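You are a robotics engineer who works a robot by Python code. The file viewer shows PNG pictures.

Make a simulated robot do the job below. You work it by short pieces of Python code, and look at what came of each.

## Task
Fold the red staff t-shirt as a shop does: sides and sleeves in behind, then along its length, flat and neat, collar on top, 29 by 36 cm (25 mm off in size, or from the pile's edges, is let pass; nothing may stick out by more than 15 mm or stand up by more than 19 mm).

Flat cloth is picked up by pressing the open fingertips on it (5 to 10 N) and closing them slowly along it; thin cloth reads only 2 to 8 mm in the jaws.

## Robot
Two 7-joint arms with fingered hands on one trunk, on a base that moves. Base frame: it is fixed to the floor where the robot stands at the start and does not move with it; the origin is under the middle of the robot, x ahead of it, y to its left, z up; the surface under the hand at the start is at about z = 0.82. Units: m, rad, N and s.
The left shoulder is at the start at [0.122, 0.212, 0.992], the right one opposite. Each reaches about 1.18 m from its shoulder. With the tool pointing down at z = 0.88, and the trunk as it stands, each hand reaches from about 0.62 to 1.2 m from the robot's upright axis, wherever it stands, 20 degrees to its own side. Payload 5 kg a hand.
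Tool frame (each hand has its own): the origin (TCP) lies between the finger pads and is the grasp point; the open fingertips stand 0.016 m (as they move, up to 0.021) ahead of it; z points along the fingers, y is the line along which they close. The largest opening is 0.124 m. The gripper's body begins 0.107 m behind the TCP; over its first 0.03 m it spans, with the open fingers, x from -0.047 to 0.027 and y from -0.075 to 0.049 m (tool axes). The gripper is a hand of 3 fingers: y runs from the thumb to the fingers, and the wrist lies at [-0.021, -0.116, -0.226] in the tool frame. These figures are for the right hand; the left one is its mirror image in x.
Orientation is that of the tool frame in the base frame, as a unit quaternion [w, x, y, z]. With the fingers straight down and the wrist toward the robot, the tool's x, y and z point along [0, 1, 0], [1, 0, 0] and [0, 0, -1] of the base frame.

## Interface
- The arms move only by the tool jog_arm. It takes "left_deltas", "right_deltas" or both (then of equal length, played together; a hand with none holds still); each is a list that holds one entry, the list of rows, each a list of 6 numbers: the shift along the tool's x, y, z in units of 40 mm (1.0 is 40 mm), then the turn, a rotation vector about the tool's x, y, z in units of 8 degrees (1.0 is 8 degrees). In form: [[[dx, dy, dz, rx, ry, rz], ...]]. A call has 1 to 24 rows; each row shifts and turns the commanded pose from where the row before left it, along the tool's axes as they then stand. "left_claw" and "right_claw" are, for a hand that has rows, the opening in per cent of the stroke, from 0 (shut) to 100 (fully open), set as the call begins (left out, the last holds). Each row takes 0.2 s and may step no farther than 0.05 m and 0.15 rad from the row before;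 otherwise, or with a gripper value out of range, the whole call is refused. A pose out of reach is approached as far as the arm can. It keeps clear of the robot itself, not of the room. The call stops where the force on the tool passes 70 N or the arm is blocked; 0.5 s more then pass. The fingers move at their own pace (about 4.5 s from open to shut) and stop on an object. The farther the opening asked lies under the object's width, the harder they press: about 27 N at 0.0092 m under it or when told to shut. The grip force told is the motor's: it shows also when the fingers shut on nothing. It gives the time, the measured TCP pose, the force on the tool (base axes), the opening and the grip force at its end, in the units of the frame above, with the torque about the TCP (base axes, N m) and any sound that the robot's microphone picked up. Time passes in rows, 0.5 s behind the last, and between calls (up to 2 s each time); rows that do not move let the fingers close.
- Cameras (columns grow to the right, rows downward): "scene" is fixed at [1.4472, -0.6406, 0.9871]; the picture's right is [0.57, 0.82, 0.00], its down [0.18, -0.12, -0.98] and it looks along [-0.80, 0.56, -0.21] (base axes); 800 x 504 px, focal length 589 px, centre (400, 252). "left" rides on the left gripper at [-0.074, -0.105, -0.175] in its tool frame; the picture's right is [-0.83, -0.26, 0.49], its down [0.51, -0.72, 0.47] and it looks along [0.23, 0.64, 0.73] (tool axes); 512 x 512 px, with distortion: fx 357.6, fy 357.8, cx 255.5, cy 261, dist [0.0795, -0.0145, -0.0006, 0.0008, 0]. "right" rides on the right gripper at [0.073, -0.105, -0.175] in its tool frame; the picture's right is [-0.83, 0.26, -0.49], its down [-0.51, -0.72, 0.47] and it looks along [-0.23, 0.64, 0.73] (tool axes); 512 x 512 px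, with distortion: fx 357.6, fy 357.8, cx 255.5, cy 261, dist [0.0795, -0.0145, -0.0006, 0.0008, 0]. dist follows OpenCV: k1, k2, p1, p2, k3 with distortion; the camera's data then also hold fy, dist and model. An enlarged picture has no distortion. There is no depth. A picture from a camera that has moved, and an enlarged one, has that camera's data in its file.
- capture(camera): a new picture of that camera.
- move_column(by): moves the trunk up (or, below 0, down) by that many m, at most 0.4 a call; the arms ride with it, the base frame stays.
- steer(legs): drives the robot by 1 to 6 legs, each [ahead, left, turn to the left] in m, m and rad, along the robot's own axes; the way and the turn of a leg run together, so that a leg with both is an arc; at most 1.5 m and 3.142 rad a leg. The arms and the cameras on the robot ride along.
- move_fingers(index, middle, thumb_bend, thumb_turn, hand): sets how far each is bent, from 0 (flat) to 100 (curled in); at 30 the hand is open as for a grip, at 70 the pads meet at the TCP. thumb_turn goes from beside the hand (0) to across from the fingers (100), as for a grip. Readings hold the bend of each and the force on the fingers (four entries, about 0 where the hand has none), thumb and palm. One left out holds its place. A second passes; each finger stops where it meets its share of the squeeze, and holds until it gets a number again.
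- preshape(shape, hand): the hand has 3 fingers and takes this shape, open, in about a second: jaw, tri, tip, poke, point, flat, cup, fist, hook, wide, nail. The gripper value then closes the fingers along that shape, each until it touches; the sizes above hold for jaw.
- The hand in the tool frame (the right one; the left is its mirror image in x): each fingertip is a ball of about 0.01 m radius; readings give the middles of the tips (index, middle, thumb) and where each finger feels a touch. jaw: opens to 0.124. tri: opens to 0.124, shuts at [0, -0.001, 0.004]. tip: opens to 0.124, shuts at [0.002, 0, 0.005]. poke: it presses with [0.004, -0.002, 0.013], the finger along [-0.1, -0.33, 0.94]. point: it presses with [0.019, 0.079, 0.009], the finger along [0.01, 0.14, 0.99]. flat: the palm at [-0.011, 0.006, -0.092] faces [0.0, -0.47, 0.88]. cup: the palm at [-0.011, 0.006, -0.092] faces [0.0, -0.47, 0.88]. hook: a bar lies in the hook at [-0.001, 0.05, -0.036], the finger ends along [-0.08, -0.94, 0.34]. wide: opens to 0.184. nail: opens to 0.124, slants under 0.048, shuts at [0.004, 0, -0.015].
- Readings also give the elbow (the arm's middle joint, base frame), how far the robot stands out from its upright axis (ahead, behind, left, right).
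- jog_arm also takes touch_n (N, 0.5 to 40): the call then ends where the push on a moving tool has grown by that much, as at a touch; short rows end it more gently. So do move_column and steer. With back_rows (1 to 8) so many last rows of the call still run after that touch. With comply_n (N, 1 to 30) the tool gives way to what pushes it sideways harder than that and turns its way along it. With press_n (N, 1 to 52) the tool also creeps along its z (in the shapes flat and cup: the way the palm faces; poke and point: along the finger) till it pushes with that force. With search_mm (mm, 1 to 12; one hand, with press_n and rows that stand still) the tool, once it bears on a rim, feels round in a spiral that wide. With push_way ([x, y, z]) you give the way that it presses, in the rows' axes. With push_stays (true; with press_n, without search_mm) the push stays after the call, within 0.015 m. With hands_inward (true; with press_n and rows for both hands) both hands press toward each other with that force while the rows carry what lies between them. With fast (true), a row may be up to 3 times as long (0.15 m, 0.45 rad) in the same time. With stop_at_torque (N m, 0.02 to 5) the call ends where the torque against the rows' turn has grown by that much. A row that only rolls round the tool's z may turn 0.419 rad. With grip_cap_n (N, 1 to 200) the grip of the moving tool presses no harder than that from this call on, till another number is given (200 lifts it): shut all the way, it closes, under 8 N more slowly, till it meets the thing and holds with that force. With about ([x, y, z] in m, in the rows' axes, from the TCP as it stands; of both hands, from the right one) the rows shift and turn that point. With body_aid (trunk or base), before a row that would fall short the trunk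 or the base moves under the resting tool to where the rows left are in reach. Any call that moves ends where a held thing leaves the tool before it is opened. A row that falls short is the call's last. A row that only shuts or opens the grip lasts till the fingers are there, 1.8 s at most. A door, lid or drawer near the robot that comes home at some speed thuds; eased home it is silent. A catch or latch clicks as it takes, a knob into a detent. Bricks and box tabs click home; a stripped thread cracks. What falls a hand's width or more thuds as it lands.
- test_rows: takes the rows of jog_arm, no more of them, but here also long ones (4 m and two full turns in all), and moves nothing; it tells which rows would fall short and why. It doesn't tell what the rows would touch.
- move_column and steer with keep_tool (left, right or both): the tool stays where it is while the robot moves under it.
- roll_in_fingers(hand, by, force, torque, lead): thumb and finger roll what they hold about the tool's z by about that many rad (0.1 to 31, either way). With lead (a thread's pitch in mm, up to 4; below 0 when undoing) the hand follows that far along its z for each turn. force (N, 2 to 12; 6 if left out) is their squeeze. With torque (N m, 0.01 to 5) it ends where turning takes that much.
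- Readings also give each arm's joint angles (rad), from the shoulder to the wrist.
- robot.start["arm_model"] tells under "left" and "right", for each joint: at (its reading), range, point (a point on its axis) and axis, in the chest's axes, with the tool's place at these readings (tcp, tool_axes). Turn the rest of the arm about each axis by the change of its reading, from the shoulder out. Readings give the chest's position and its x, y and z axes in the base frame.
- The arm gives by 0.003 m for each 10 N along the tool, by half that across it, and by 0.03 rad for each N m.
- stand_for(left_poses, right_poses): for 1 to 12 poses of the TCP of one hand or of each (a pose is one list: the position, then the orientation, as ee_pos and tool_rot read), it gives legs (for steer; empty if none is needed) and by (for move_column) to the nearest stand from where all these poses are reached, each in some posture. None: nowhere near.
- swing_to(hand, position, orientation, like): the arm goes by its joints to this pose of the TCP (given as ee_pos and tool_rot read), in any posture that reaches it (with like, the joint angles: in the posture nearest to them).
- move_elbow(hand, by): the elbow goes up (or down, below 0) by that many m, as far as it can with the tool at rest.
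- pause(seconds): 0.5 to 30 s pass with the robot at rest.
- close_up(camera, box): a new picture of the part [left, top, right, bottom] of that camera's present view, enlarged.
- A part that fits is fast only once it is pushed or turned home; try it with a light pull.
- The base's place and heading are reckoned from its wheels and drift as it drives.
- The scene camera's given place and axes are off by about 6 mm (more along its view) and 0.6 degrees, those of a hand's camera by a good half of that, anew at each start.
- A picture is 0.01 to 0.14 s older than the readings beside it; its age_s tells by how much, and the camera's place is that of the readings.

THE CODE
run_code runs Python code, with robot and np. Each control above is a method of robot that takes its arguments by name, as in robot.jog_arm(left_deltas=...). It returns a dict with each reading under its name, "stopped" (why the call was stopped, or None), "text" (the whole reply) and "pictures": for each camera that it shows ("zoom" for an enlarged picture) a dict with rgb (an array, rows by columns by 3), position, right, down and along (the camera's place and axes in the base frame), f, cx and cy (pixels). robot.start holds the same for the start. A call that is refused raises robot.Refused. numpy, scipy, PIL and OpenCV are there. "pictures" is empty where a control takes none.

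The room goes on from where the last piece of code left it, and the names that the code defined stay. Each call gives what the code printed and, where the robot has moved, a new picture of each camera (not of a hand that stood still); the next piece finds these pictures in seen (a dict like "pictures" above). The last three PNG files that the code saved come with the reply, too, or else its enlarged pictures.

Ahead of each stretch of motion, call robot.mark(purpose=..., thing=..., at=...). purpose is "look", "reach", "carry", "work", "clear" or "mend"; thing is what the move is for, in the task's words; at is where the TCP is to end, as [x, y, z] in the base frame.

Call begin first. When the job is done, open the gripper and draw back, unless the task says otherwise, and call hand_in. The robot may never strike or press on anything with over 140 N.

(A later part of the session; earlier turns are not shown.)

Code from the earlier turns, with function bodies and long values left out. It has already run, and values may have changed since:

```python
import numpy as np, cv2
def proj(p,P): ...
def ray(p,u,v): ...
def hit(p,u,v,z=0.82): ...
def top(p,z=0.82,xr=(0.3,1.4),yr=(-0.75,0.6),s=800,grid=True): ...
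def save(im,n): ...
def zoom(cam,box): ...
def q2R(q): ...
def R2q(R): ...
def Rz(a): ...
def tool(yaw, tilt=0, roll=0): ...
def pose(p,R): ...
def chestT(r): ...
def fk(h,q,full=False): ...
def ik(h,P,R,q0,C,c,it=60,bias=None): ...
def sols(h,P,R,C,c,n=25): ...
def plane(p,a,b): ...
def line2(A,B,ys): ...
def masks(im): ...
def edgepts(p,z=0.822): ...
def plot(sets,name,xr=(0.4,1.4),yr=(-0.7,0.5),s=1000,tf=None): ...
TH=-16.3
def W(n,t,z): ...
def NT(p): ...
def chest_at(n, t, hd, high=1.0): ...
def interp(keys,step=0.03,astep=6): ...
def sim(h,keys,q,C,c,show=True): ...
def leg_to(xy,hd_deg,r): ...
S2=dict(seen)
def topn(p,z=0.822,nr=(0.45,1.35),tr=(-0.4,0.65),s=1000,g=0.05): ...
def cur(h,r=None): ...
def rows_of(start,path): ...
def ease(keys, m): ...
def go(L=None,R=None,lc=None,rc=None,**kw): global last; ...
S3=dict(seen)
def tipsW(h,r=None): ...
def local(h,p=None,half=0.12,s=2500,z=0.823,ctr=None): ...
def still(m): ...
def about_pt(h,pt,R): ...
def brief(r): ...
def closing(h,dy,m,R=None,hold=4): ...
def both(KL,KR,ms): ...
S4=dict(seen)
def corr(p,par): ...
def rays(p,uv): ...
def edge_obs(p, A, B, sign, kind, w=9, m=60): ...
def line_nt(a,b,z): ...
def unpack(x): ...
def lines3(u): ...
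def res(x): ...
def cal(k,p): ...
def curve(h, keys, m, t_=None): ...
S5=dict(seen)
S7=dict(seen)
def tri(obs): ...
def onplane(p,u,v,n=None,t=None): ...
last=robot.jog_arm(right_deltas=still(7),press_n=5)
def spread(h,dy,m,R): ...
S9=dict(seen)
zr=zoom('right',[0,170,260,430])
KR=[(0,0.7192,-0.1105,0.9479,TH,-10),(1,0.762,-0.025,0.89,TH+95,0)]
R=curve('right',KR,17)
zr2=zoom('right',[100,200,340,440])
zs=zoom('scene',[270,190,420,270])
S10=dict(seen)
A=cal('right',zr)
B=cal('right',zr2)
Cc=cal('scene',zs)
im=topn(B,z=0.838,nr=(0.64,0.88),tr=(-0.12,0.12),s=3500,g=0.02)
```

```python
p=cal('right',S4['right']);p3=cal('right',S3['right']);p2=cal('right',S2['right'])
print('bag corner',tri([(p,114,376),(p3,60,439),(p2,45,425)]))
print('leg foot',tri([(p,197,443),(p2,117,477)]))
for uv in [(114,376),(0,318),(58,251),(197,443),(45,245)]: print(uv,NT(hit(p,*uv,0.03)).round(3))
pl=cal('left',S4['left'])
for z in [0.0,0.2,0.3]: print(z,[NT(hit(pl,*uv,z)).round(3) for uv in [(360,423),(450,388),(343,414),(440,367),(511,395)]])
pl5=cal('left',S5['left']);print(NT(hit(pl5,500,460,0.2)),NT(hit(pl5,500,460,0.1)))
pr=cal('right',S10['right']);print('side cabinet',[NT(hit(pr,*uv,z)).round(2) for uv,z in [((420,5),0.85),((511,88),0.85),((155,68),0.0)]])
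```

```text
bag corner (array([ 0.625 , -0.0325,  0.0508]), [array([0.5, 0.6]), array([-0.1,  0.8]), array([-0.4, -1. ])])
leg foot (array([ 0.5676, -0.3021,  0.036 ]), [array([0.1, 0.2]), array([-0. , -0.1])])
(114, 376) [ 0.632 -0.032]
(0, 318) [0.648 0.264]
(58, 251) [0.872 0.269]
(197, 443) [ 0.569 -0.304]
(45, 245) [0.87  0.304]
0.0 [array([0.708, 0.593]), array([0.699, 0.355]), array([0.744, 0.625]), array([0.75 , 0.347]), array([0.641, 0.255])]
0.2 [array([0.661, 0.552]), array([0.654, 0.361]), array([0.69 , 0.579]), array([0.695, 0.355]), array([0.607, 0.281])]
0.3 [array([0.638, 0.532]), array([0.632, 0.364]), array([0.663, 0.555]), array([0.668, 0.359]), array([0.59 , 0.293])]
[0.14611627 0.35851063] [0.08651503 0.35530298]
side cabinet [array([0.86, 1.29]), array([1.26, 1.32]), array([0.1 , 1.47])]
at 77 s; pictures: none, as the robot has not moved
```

```python
robot.mark(purpose='mend',thing='tip of the near sleeve of the red staff t-shirt',at=list(W(0.762,-0.02,0.846)))
last=robot.steer(legs=[[0.24,0,0]],keep_tool='both');brief(last);print(last['stands out'])
zr3=zoom('right',[100,200,340,440])
```

```text
t 82.2 stopped None base [0.2257, 0.1615, -0.292]
left nt [0.703  0.4574] z 0.9004 F [0.2, -0.2, -0.1] T(tool) [ 0.03  0.02 -0.01] w 0.0289 g 0.1 ff [0.0, 0.0, 0.0, 0.0, 0.0, 0.0] None
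    q [0.763, 1.045, -0.634, 2.353, 0.661, -1.491, 0.974] elbow [0.36 0.83] 1.065 tips [[-0.0087, 0.0252, 0.0049], [0.016, 0.0232, 0.0049], [-0.0003, -0.025, 0.0028]]
right nt [ 0.7644 -0.0292] z 0.8902 F [-1.2, 1.5, 0.3] T(tool) [ 0.18 -0.24  0.1 ] w 0.0262 g 0.1 ff [0.0, 0.0, 0.1, 0.0, 0.0, 0.0] None
    q [0.967, 0.913, -0.641, 1.843, 1.618, -1.428, -1.044] elbow [ 0.42 -0.36] 1.0521 tips [[0.0087, 0.023, 0.0049], [-0.015, 0.0231, 0.0042], [-0.0002, -0.0248, 0.0035]]
[0.69, 0.26, 0.71, 0.67]
at 82 s; pictures: scene, right, left, 104_zoom.png
```

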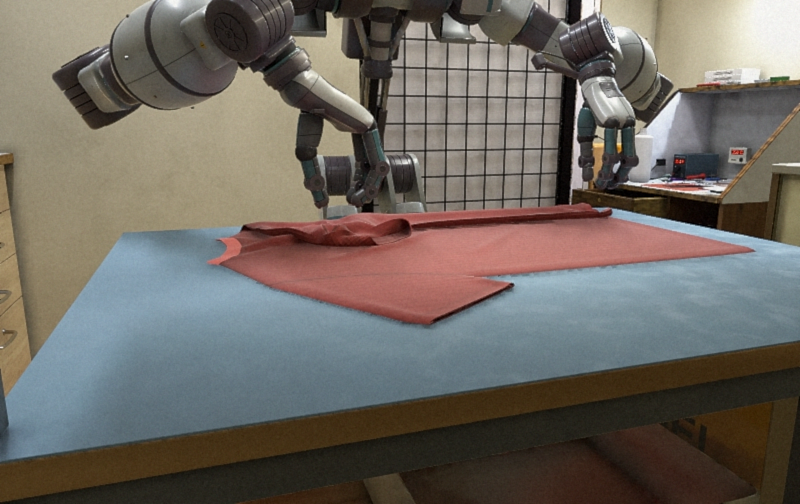

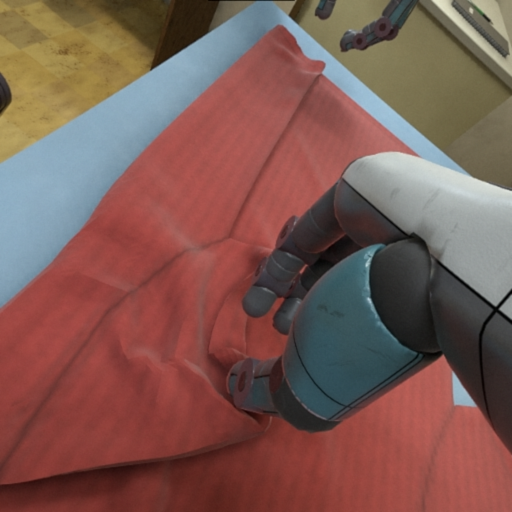

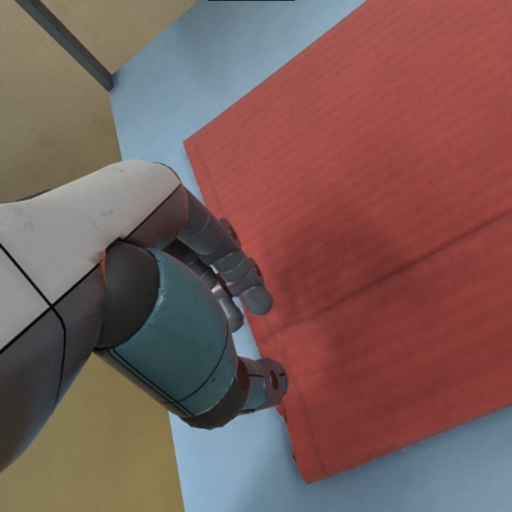

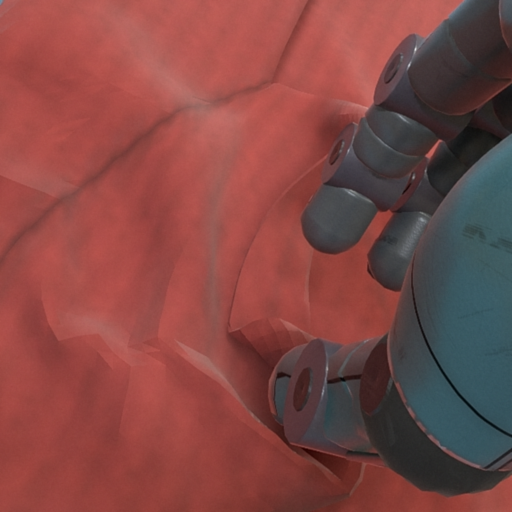

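```python
B3=cal('right',zr3);tipnow=NT(hit(B3,229,331,0.835));print(tipnow)
off=tipnow-np.array([0.7506,-0.0265])
tc=np.array([0.762,-0.018])+off
P0=NT(cur('right')[0])
KR=[(0,P0[0],P0[1],0.8902,TH+95,0),(0.5,tc[0],tc[1],0.868,TH+97,0),(1,tc[0],tc[1],0.8455,TH+97,0)]
go(R=curve('right',KR,7));brief(last)
zr4=zoom('right',[140,220,340,420]);zs=zoom('scene',[270,190,420,270])
```

```text
[ 0.75293621 -0.02675243]
t 83.9 stopped None base [0.2257, 0.1615, -0.292]
left nt [0.7032 0.4573] z 0.9002 F [0.3, -0.2, 0.1] T(tool) [ 0.08  0.03 -0.  ] w 0.0289 g 0.0 ff [0.0, 0.0, 0.0, 0.1, 0.0, 0.0] None
    q [0.764, 1.045, -0.634, 2.353, 0.661, -1.492, 0.972] elbow [0.36 0.83] 1.065 tips [[-0.0087, 0.0252, 0.0049], [0.016, 0.0232, 0.0049], [-0.0003, -0.025, 0.0028]]
right nt [ 0.7647 -0.0183] z 0.845 F [-1.2, 1.6, 0.4] T(tool) [ 0.23 -0.25  0.1 ] w 0.0262 g 0.0 ff [0.0, 0.1, 0.0, 0.0, 0.1, 0.1] None
    q [0.937, 0.873, -0.672, 1.794, 1.583, -1.407, -1.115] elbow [ 0.42 -0.35] 1.0331 tips [[0.0087, 0.023, 0.0049], [-0.015, 0.0231, 0.0042], [-0.0002, -0.0248, 0.0035]]
at 84 s; pictures: scene, right, 107_zoom.png, 108_zoom.png
```

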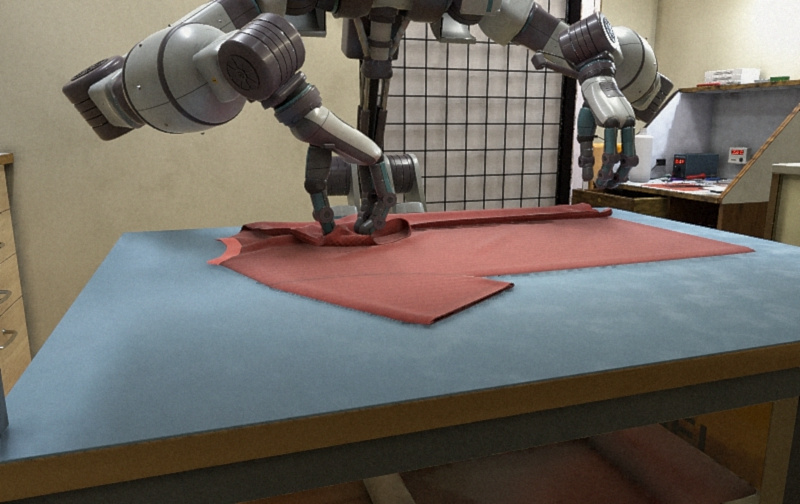

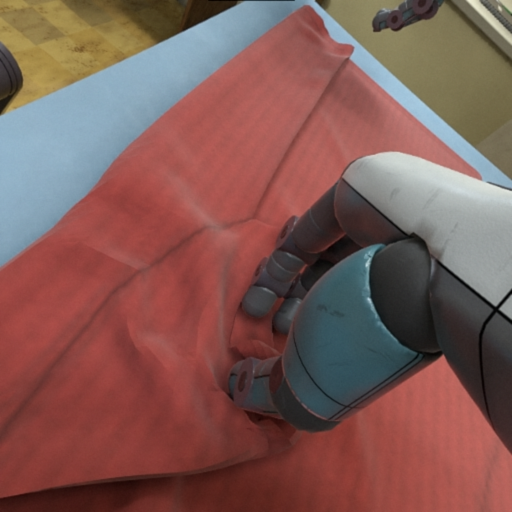

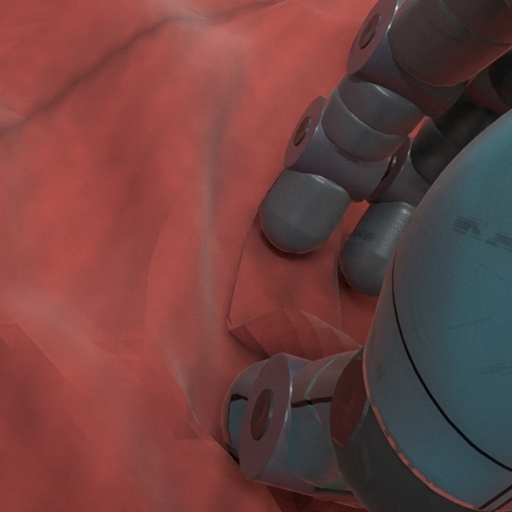

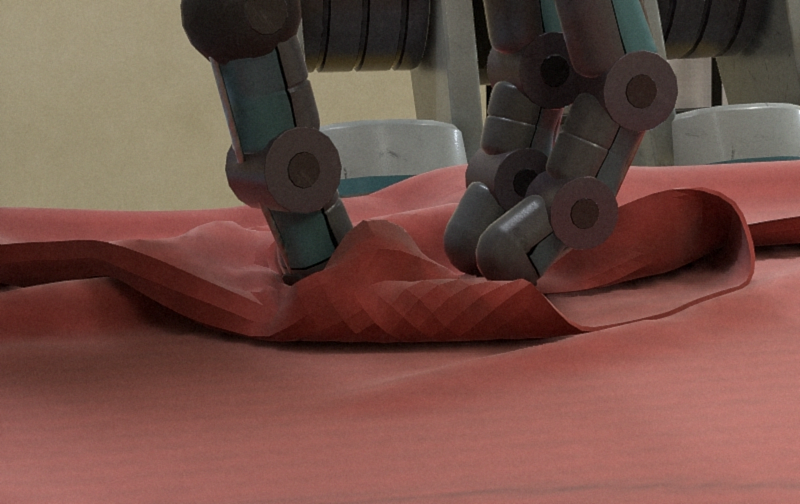

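```python
go(R=closing('right',-0.009,5,hold=3),rc=0,grip_cap_n=14);brief(last)
P=cur('right')[0];n0,t0=NT(P)
KR=[(0,n0,t0,P[2],TH+97,0,0),(0.5,n0+0.012,t0,0.875,TH+96,0,0),(1,n0+0.04,t0-0.002,0.892,TH+95,0,0)]
go(R=curve('right',KR,7));brief(last)
zr4=zoom('right',[140,220,380,460]);zs=zoom('scene',[270,185,430,275])
```

```text
t 86.0 stopped None base [0.2257, 0.1615, -0.292]
left nt [0.7032 0.4573] z 0.9003 F [0.0, -0.3, 0.1] T(tool) [ 0.02  0.05 -0.03] w 0.0289 g 0.1 ff [0.0, 0.1, 0.0, 0.1, 0.0, 0.0] None
    q [0.764, 1.045, -0.634, 2.353, 0.661, -1.491, 0.972] elbow [0.36 0.83] 1.065 tips [[-0.0087, 0.0252, 0.0049], [0.016, 0.0232, 0.0049], [-0.0003, -0.025, 0.0028]]
right nt [ 0.7658 -0.0269] z 0.8449 F [-1.2, 1.6, 0.4] T(tool) [ 0.22 -0.25  0.1 ] w 0.0 g 14.2 ff [0.0, 0.0, 0.1, 0.1, 0.0, 0.1] None
    q [0.934, 0.881, -0.667, 1.785, 1.592, -1.41, -1.131] elbow [ 0.42 -0.35] 1.035 tips [[0.0093, 0.0026, 0.0053], [-0.0155, 0.0061, 0.0051], [-0.0008, -0.0078, 0.0047]]
t 88.1 stopped None base [0.2257, 0.1615, -0.292]
left nt [0.7034 0.4573] z 0.9002 F [0.1, -0.2, 0.0] T(tool) [ 0.02  0.04 -0.  ] w 0.0289 g 0.0 ff [0.0, 0.0, 0.1, 0.0, 0.0, 0.1] None
    q [0.764, 1.045, -0.634, 2.353, 0.661, -1.492, 0.972] elbow [0.36 0.83] 1.065 tips [[-0.0087, 0.0252, 0.0049], [0.016, 0.0232, 0.0049], [-0.0003, -0.025, 0.0028]]
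right nt [ 0.8053 -0.0295] z 0.8923 F [-1.5, 1.6, -0.2] T(tool) [ 0.15 -0.27  0.12] w 0.0 g 14.1 ff [0.0, 0.0, 0.0, 0.0, 0.0, 0.0] None
    q [1.028, 0.85, -0.648, 1.735, 1.606, -1.464, -1.08] elbow [ 0.45 -0.34] 1.046 tips [[0.0093, 0.0026, 0.0053], [-0.0155, 0.0061, 0.0051], [-0.0008, -0.0078, 0.0047]]
at 88 s; pictures: scene, right, 112_zoom.png, 113_zoom.png
```

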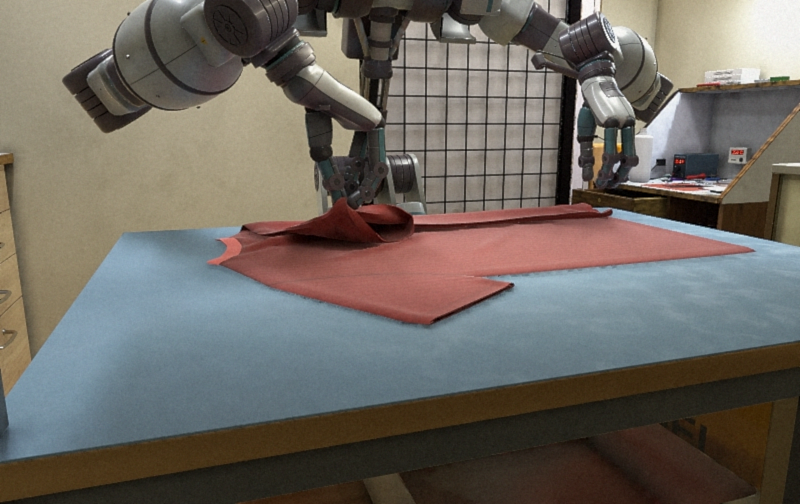

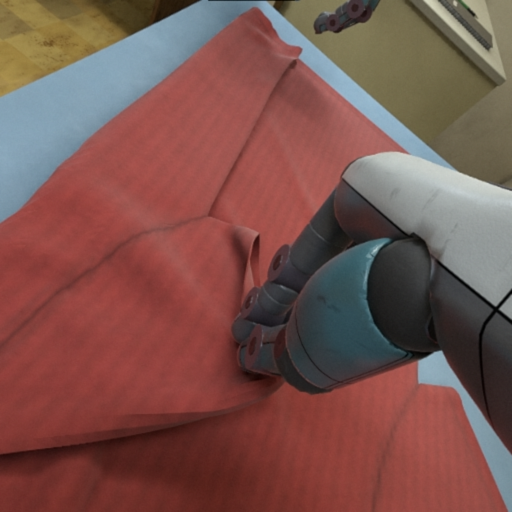

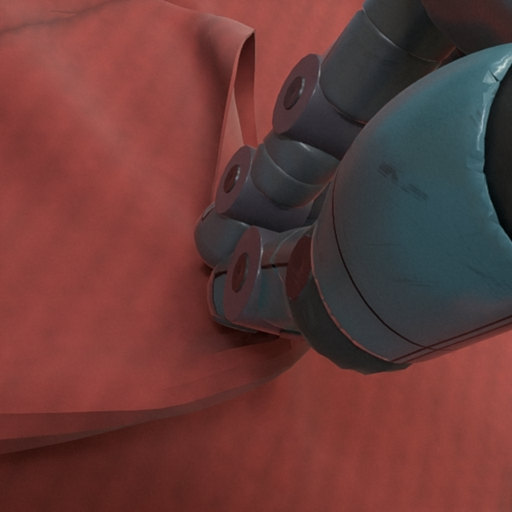

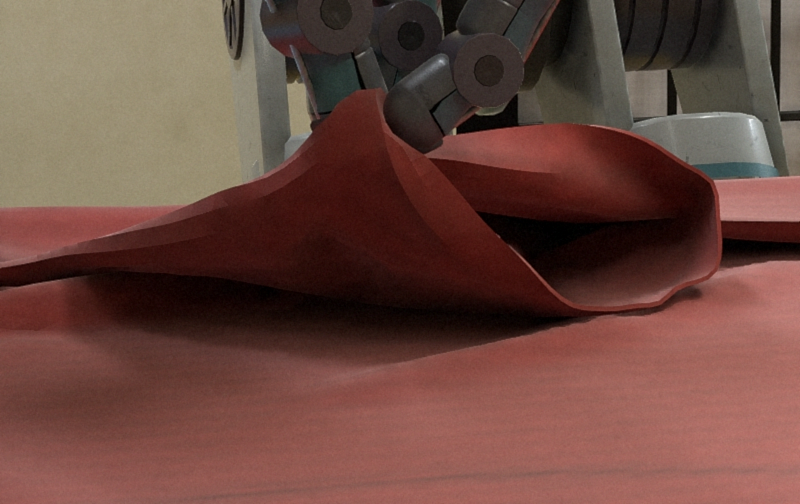

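```python
P=cur('right')[0];n0,t0=NT(P)
for rl in [50,40,30]:
    KR=[(0,n0,t0,P[2],TH+95,0,0),(0.5,0.832,-0.030,0.882,TH+93,0,rl*0.55),(1,0.852,-0.030,0.856,TH+92,0,rl)]
    R=curve('right',KR,10)
    tx=robot.test_rows(right_deltas=[rows_of(cur('right'),R)])['text'];print(rl,tx)
    if tx.startswith('every'):break
robot.mark(purpose='mend',thing='tip of the near sleeve of the red staff t-shirt',at=list(R[-1][0]))
go(R=R);brief(last)
zs=zoom('scene',[220,185,440,295])
```

```text
50 every row is in reach
right fingertips at the last pose, as now bent (base frame): [[0.801, -0.263, 0.86], [0.817, -0.264, 0.841], [0.805, -0.275, 0.853]]
t 90.9 stopped None base [0.2257, 0.1615, -0.292]
left nt [0.7032 0.4573] z 0.9 F [0.3, 0.1, -0.2] T(tool) [ 0.02 -0.02  0.02] w 0.0289 g 0.2 ff [0.0, 0.0, 0.0, 0.1, 0.1, 0.0] None
    q [0.763, 1.044, -0.634, 2.351, 0.66, -1.491, 0.972] elbow [0.36 0.83] 1.065 tips [[-0.0087, 0.0252, 0.0049], [0.016, 0.0232, 0.0049], [-0.0003, -0.025, 0.0028]]
right nt [ 0.8522 -0.03  ] z 0.8557 F [0.4, 1.1, 1.1] T(tool) [ 0.22 -0.12  0.05] w 0.0 g 13.7 ff [0.0, 0.0, 0.0, 0.1, 0.1, 0.0] None
    q [1.426, 0.468, -1.086, 0.73, 1.943, -1.986, -1.002] elbow [ 0.62 -0.19] 1.0871 tips [[0.0093, 0.0026, 0.0053], [-0.0155, 0.0061, 0.0051], [-0.0008, -0.0078, 0.0047]]
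at 91 s; pictures: scene, right, 117_zoom.png
```

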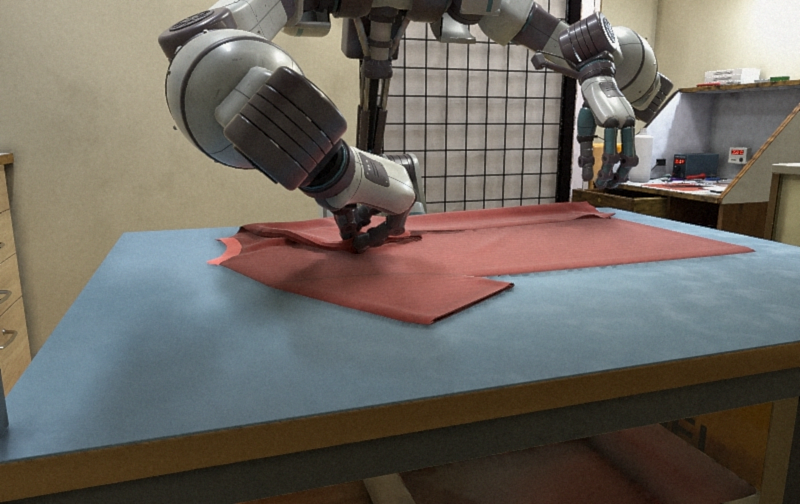

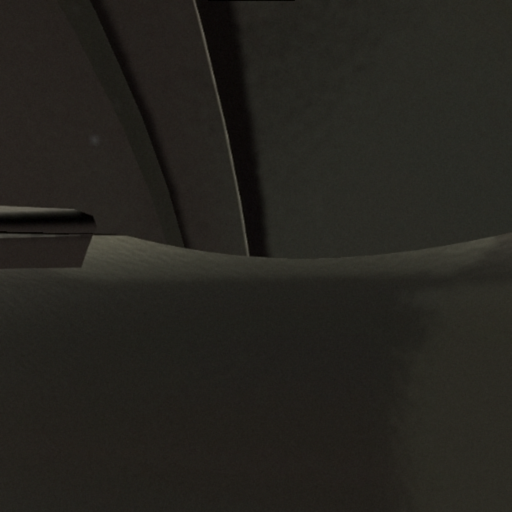

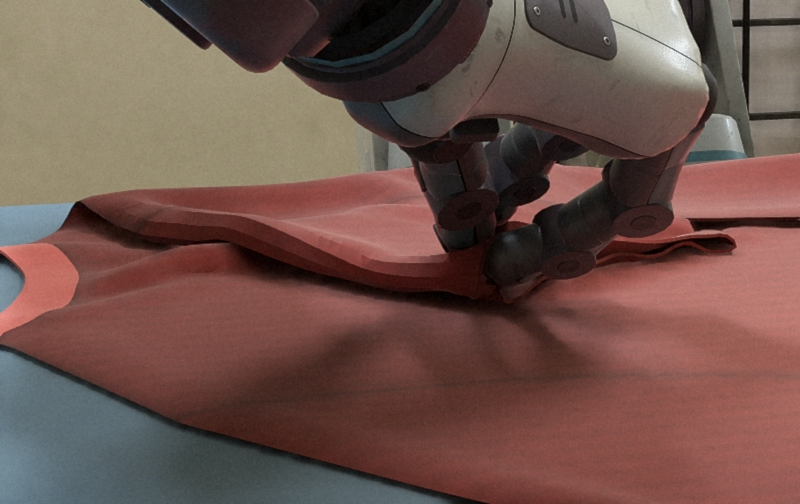

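```python
P=cur('right')[0];n0,t0=NT(P)
robot.mark(purpose='clear',thing='near sleeve of the red staff t-shirt',at=list(W(0.76,-0.10,0.93)))
KR=[(0,n0,t0,P[2],TH+92,0,50),(0.45,n0+0.001,t0,P[2]+0.001,TH+92,0,49),(1,n0+0.03,t0,0.875,TH+90,0,35)]
R1=curve('right',KR,8)
KR=[(0,n0+0.03,t0,0.875,TH+90,0,35),(0.4,0.86,-0.05,0.92,TH+60,0,8),(1,0.72,-0.11,0.95,TH,-10,0)]
go(R=R1+curve('right',KR,16),rc=24);brief(last)
zs=zoom('scene',[190,180,440,300]);zs2=zoom('scene',[420,170,660,260])
```

```text
t 96.3 stopped None base [0.2257, 0.1615, -0.292]
left nt [0.7031 0.4573] z 0.9003 F [-0.2, -0.3, -0.1] T(tool) [-0.01  0.06 -0.04] w 0.0289 g 0.0 ff [0.1, 0.2, 0.0, 0.0, 0.0, 0.0] None
    q [0.764, 1.045, -0.634, 2.353, 0.661, -1.492, 0.974] elbow [0.36 0.83] 1.065 tips [[-0.0087, 0.0252, 0.0049], [0.016, 0.0232, 0.0049], [-0.0003, -0.025, 0.0028]]
right nt [ 0.7199 -0.1107] z 0.9494 F [0.2, -0.5, 0.1] T(tool) [ 0.08  0.05 -0.04] w 0.0296 g 0.1 ff [0.2, 0.1, 0.0, 0.0, 0.1, 0.0] None
    q [1.096, 1.312, -0.888, 2.279, 0.948, -1.281, 0.939] elbow [ 0.34 -0.45] 1.1961 tips [[0.009, 0.024, 0.0048], [-0.0152, 0.0258, 0.0052], [0.0003, -0.0254, 0.0029]]
at 96 s; pictures: scene, right, 120_zoom.png, 121_zoom.png
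```

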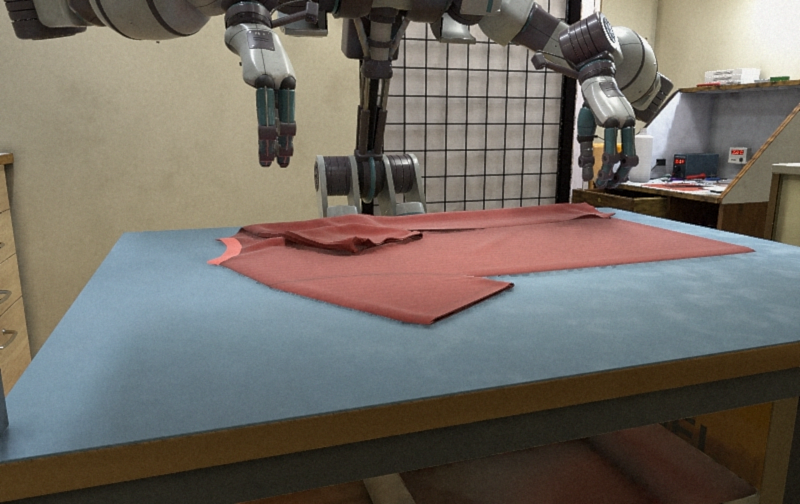

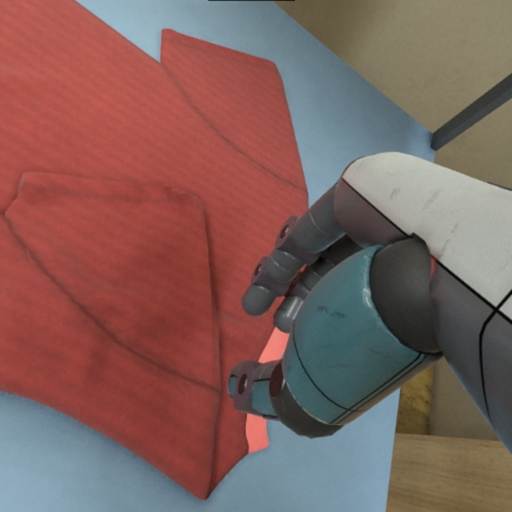

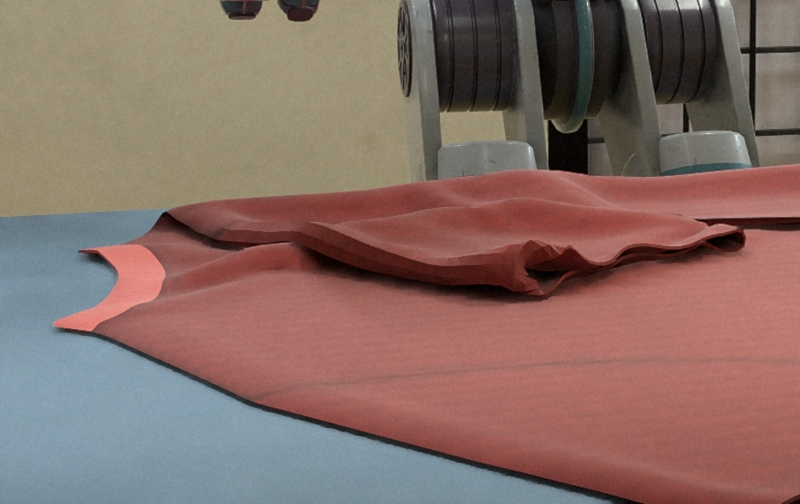

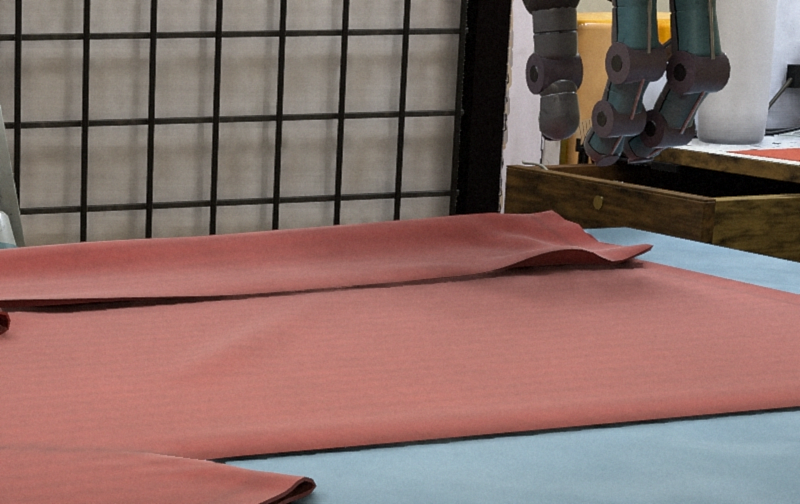

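```python
S11={k:robot.capture(camera=k)['pictures'][k] for k in ['scene','left','right']}
save(topn(cal('right',S11['right']),z=0.829,nr=(0.57,1.17),tr=(-0.27,0.25),s=1700,g=0.02),'a.png')
save(topn(cal('left',S11['left']),z=0.829,nr=(0.56,1.06),tr=(0.1,0.6),s=1700,g=0.02),'b.png')
```

```text
at 96 s; pictures: a.png, b.png
```

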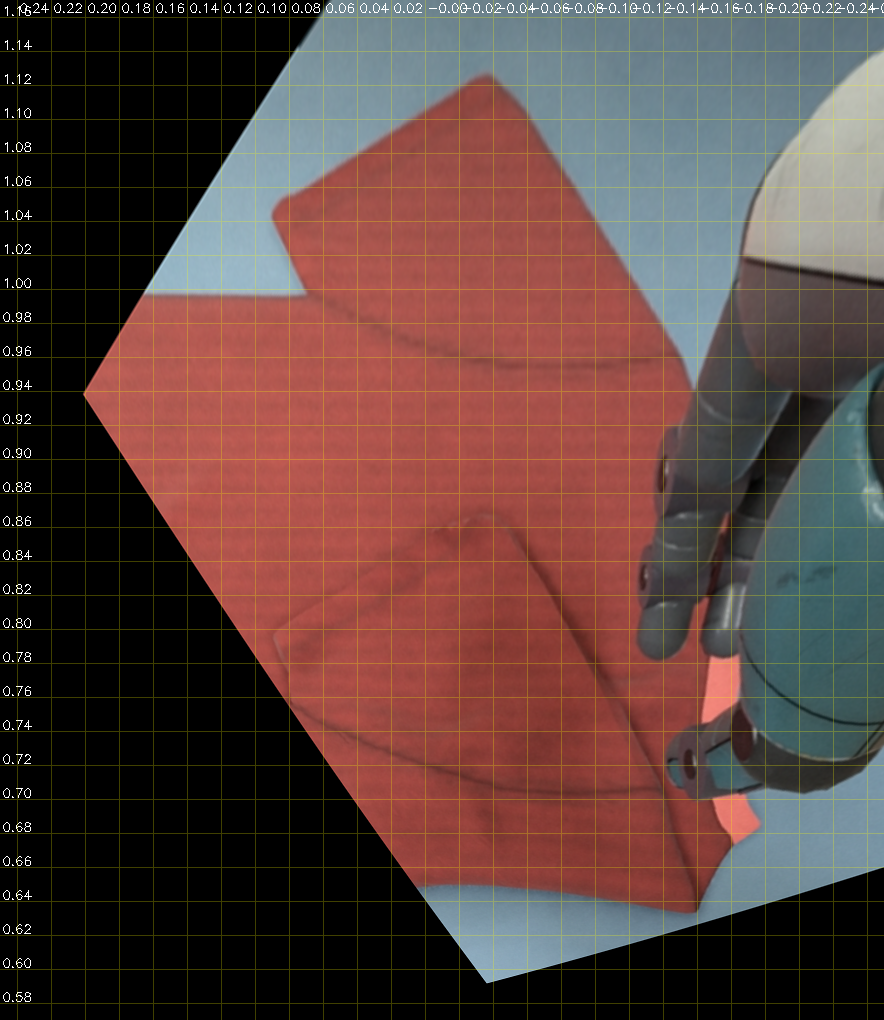

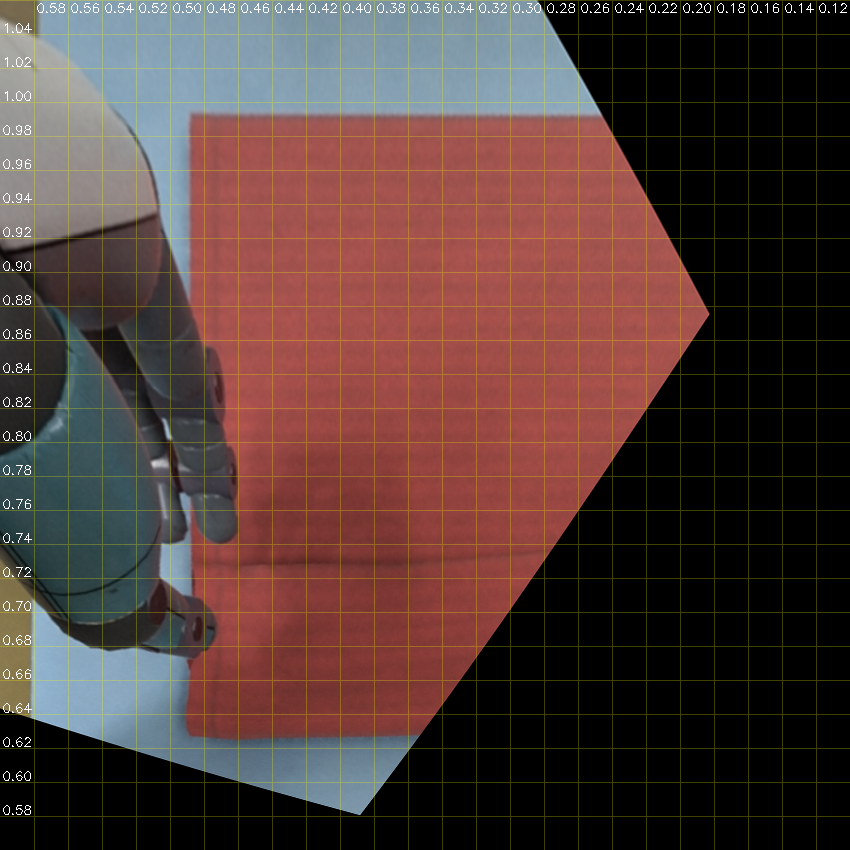

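```python
robot.mark(purpose='mend',thing='near fold of the red staff t-shirt',at=list(W(0.666,-0.02,0.842)))
KR=[(0,0.7199,-0.1107,0.9494,TH,-10),(0.75,0.67,-0.025,0.885,TH+82,0),(1,0.667,-0.02,0.852,TH+88,0.2)]
R=curve('right',KR,16)
print(robot.test_rows(right_deltas=[rows_of(cur('right'),R)])['text'])
go(R=R,rc=80,grip_cap_n=14)
last=robot.jog_arm(right_deltas=still(8),press_n=6);brief(last)
zs=zoom('scene',[190,180,440,300])
```

```text
every row is in reach
right fingertips at the last pose, as now bent (base frame): [[0.633, -0.181, 0.847], [0.657, -0.187, 0.847], [0.626, -0.231, 0.849]]
Traceback (most recent call last):
  File "code48", line 6, in <module>
    go(R=R,rc=80,grip_cap_n=14)
    ~~^^^^^^^^^^^^^^^^^^^^^^^^^
  File "code14", line 21, in go
    last=robot.jog_arm(**a,**kw);return last
Refused: row 3 steps farther than a row can; nothing moved
at 96 s; pictures: scene
```

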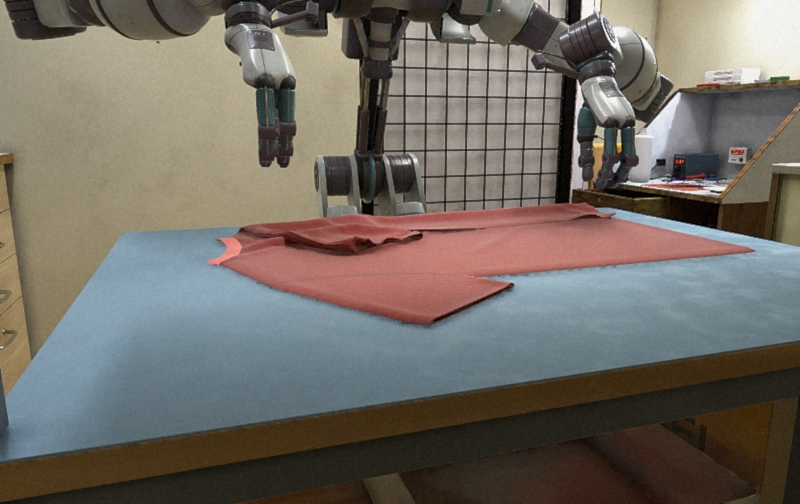

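```python
def maxstep(h,path):
    r=np.array(rows_of(cur(h),path));return np.linalg.norm(r[:,:3],axis=1).max()*0.04,np.radians(np.linalg.norm(r[:,3:],axis=1).max()*8)
for m in range(16,25):
    R=curve('right',KR,m)
    if maxstep('right',R)[1]<0.146:break
print(m)
go(R=R,rc=80)
last=robot.jog_arm(right_deltas=still(8),press_n=6);brief(last)
zs=zoom('scene',[190,180,440,300])
```

```text
18
t 102.0 stopped None base [0.2257, 0.1615, -0.292]
left nt [0.7031 0.4573] z 0.9003 F [0.1, -0.3, -0.2] T(tool) [ 0.01  0.05 -0.02] w 0.0289 g 0.0 ff [0.0, 0.0, 0.0, 0.0, 0.0, 0.0] None
    q [0.763, 1.045, -0.634, 2.353, 0.661, -1.491, 0.972] elbow [0.36 0.83] 1.065 tips [[-0.0087, 0.0252, 0.0049], [0.016, 0.0232, 0.0049], [-0.0003, -0.025, 0.0028]]
right nt [ 0.6675 -0.0203] z 0.8406 F [-1.4, 0.9, 2.2] T(tool) [ 0.09 -0.29  0.14] w 0.0984 g 0.0 ff [0.1, 0.1, 0.1, 0.0, 0.0, 0.0] None
    q [1.042, 1.194, -1.04, 2.075, 1.646, -0.972, -0.909] elbow [ 0.36 -0.43] 1.144 tips [[0.0085, 0.0586, 0.0044], [-0.0167, 0.0596, 0.0044], [0.0, -0.0608, 0.002]]
at 102 s; pictures: scene, right, 131_zoom.png
```

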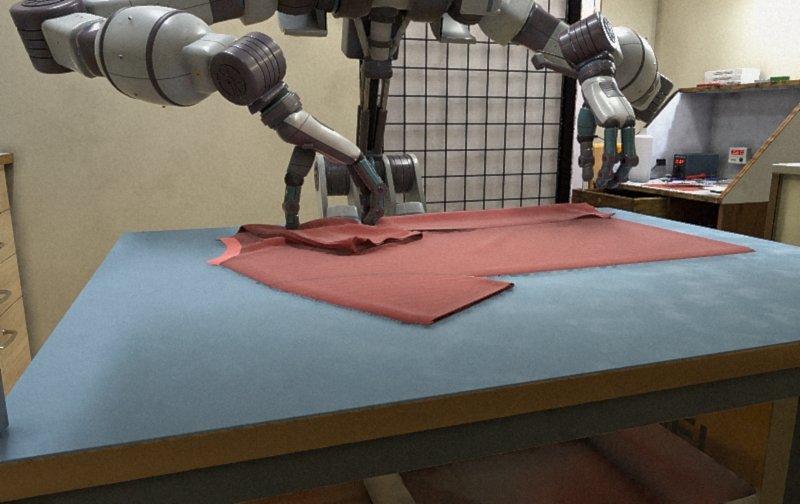

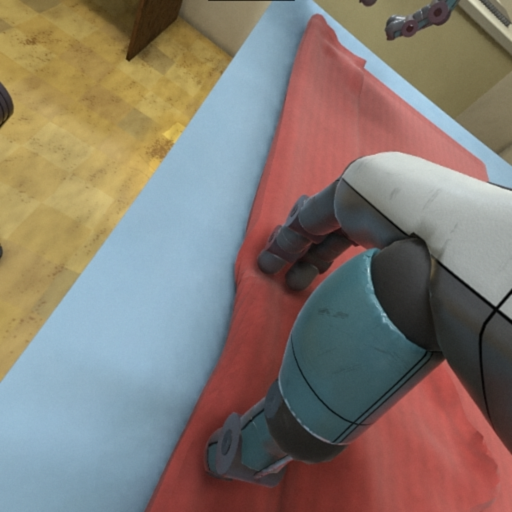

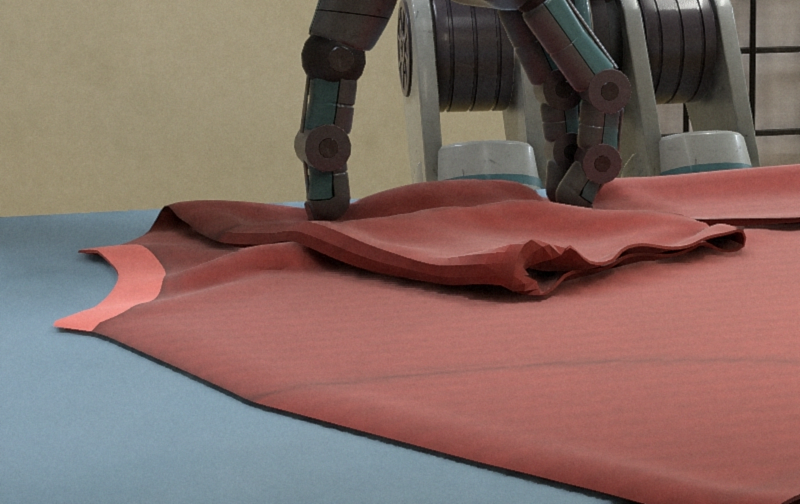

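```python
P=cur('right')[0];n0,t0=NT(P)
Rq=tool(TH+88,1.3)
R=ease([cur('right'),(P,Rq)],2)+[(P,Rq)]*2+ease([(P,Rq),(W(n0-0.020,t0-0.006,P[2]),Rq)],7)
robot.mark(purpose='mend',thing='near fold of the red staff t-shirt',at=list(R[-1][0]))
go(R=R,press_n=6);brief(last)
zs=zoom('scene',[190,180,440,300])
p=cal('right',robot.capture(camera='right')['pictures']['right'])
save(topn(p,z=0.827,nr=(0.55,0.95),tr=(-0.15,0.6),s=1500,g=0.02),'a.png');save(zs['rgb'],'b.png')
```

```text
t 104.7 stopped None base [0.2257, 0.1615, -0.292]
left nt [0.7031 0.4576] z 0.9002 F [0.1, -0.3, -0.1] T(tool) [ 0.03  0.05 -0.03] w 0.0289 g 0.0 ff [0.0, 0.0, 0.1, 0.0, 0.1, 0.0] None
    q [0.763, 1.045, -0.634, 2.353, 0.661, -1.491, 0.972] elbow [0.36 0.83] 1.065 tips [[-0.0087, 0.0252, 0.0049], [0.016, 0.0232, 0.0049], [-0.0003, -0.025, 0.0028]]
right nt [ 0.6482 -0.0253] z 0.839 F [1.5, 1.7, 5.4] T(tool) [ 0.25 -0.3   0.06] w 0.0927 g 0.9 ff [0.0, 0.0, 0.0, 0.0, 0.0, 0.0] None
    q [1.005, 1.234, -1.035, 2.107, 1.669, -0.937, -0.941] elbow [ 0.35 -0.44] 1.153 tips [[0.0077, 0.0559, 0.0047], [-0.0157, 0.0547, 0.0046], [-0.0022, -0.0574, 0.0035]]
at 105 s; pictures: scene, right, a.png, b.png
```

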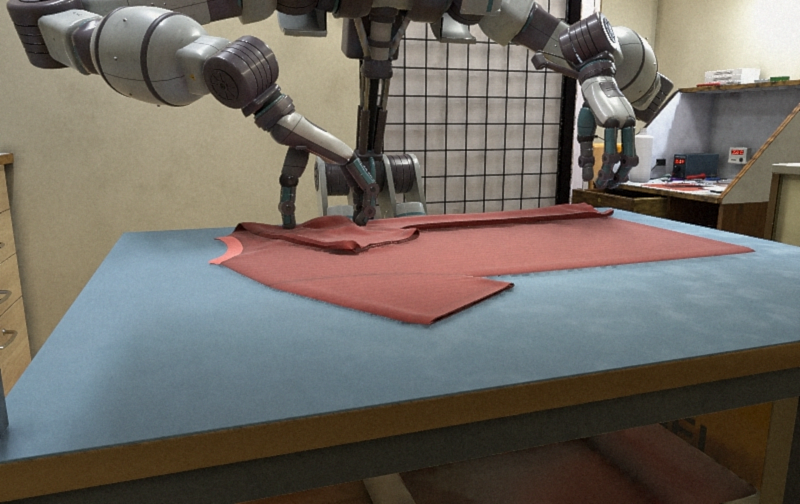

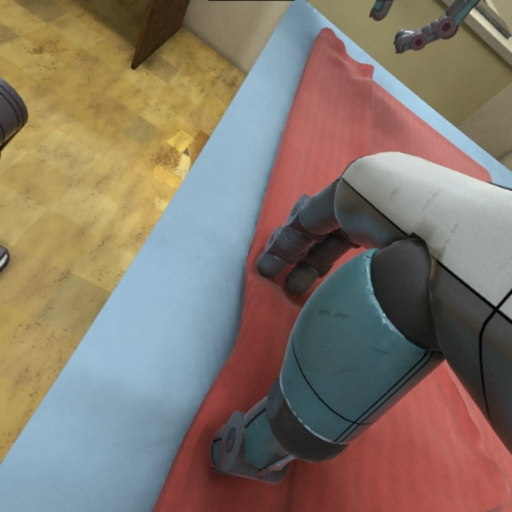

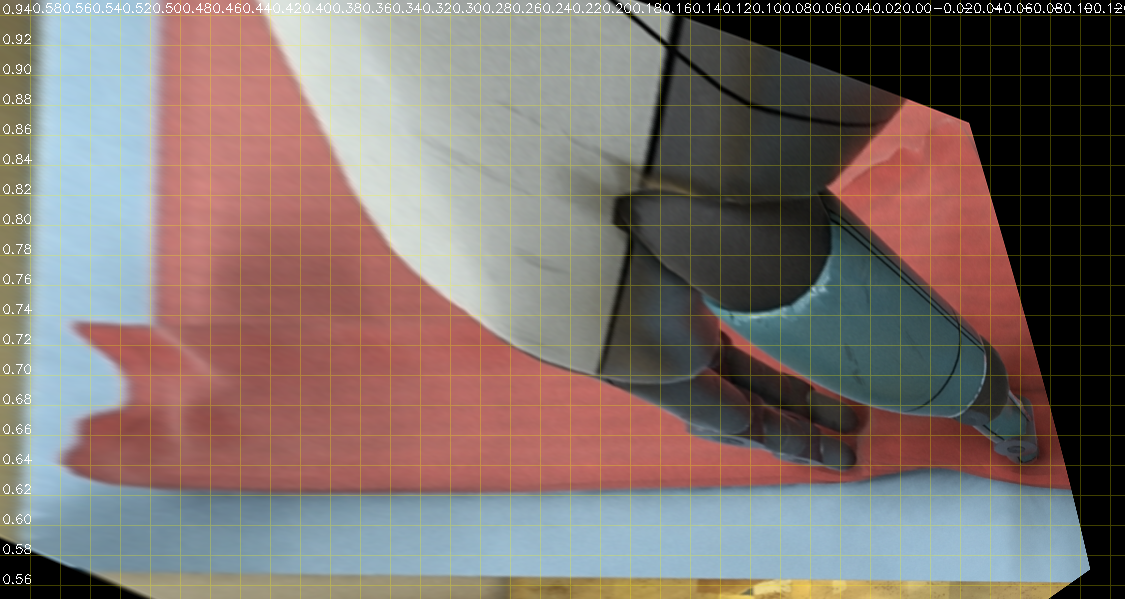

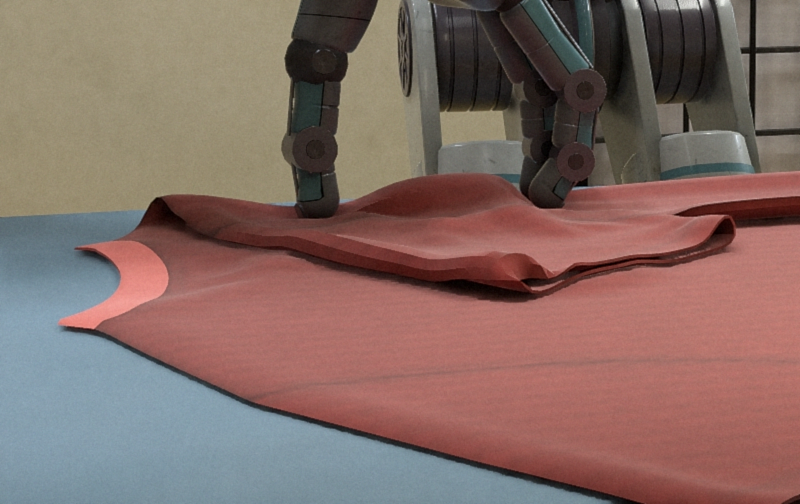

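```python
P,Q=cur('right');n0,t0=NT(P)
R=ease([(P,Q),(W(n0-0.004,t0-0.007,P[2]),tool(TH+88,1.2))],4);R+=R[-1:]
go(R=R,rc=91,press_n=6);brief(last)
zs=zoom('scene',[190,180,440,300])
p=cal('right',robot.capture(camera='right')['pictures']['right'])
save(topn(p,z=0.827,nr=(0.55,0.95),tr=(-0.15,0.6),s=1500,g=0.02),'a.png');save(zs['rgb'],'b.png')
```

```text
t 106.2 stopped None base [0.2257, 0.1615, -0.292]
left nt [0.7031 0.4577] z 0.9002 F [0.2, -0.4, -0.1] T(tool) [ 0.04  0.06 -0.03] w 0.0289 g 0.2 ff [0.0, 0.0, 0.0, 0.0, 0.0, 0.1] None
    q [0.763, 1.045, -0.634, 2.353, 0.661, -1.491, 0.972] elbow [0.36 0.83] 1.065 tips [[-0.0087, 0.0252, 0.0049], [0.016, 0.0232, 0.0049], [-0.0003, -0.025, 0.0028]]
right nt [ 0.6435 -0.0323] z 0.8385 F [1.1, 2.9, 6.3] T(tool) [ 0.31 -0.27  0.09] w 0.114 g 0.1 ff [0.0, 0.1, 0.1, 0.0, 0.0, 0.0] None
    q [0.991, 1.257, -1.03, 2.114, 1.679, -0.92, -0.955] elbow [ 0.34 -0.44] 1.16 tips [[0.0088, 0.0668, 0.0049], [-0.0145, 0.0681, 0.0052], [0.0004, -0.0675, 0.0026]]
at 106 s; pictures: scene, right, a.png, b.png
```

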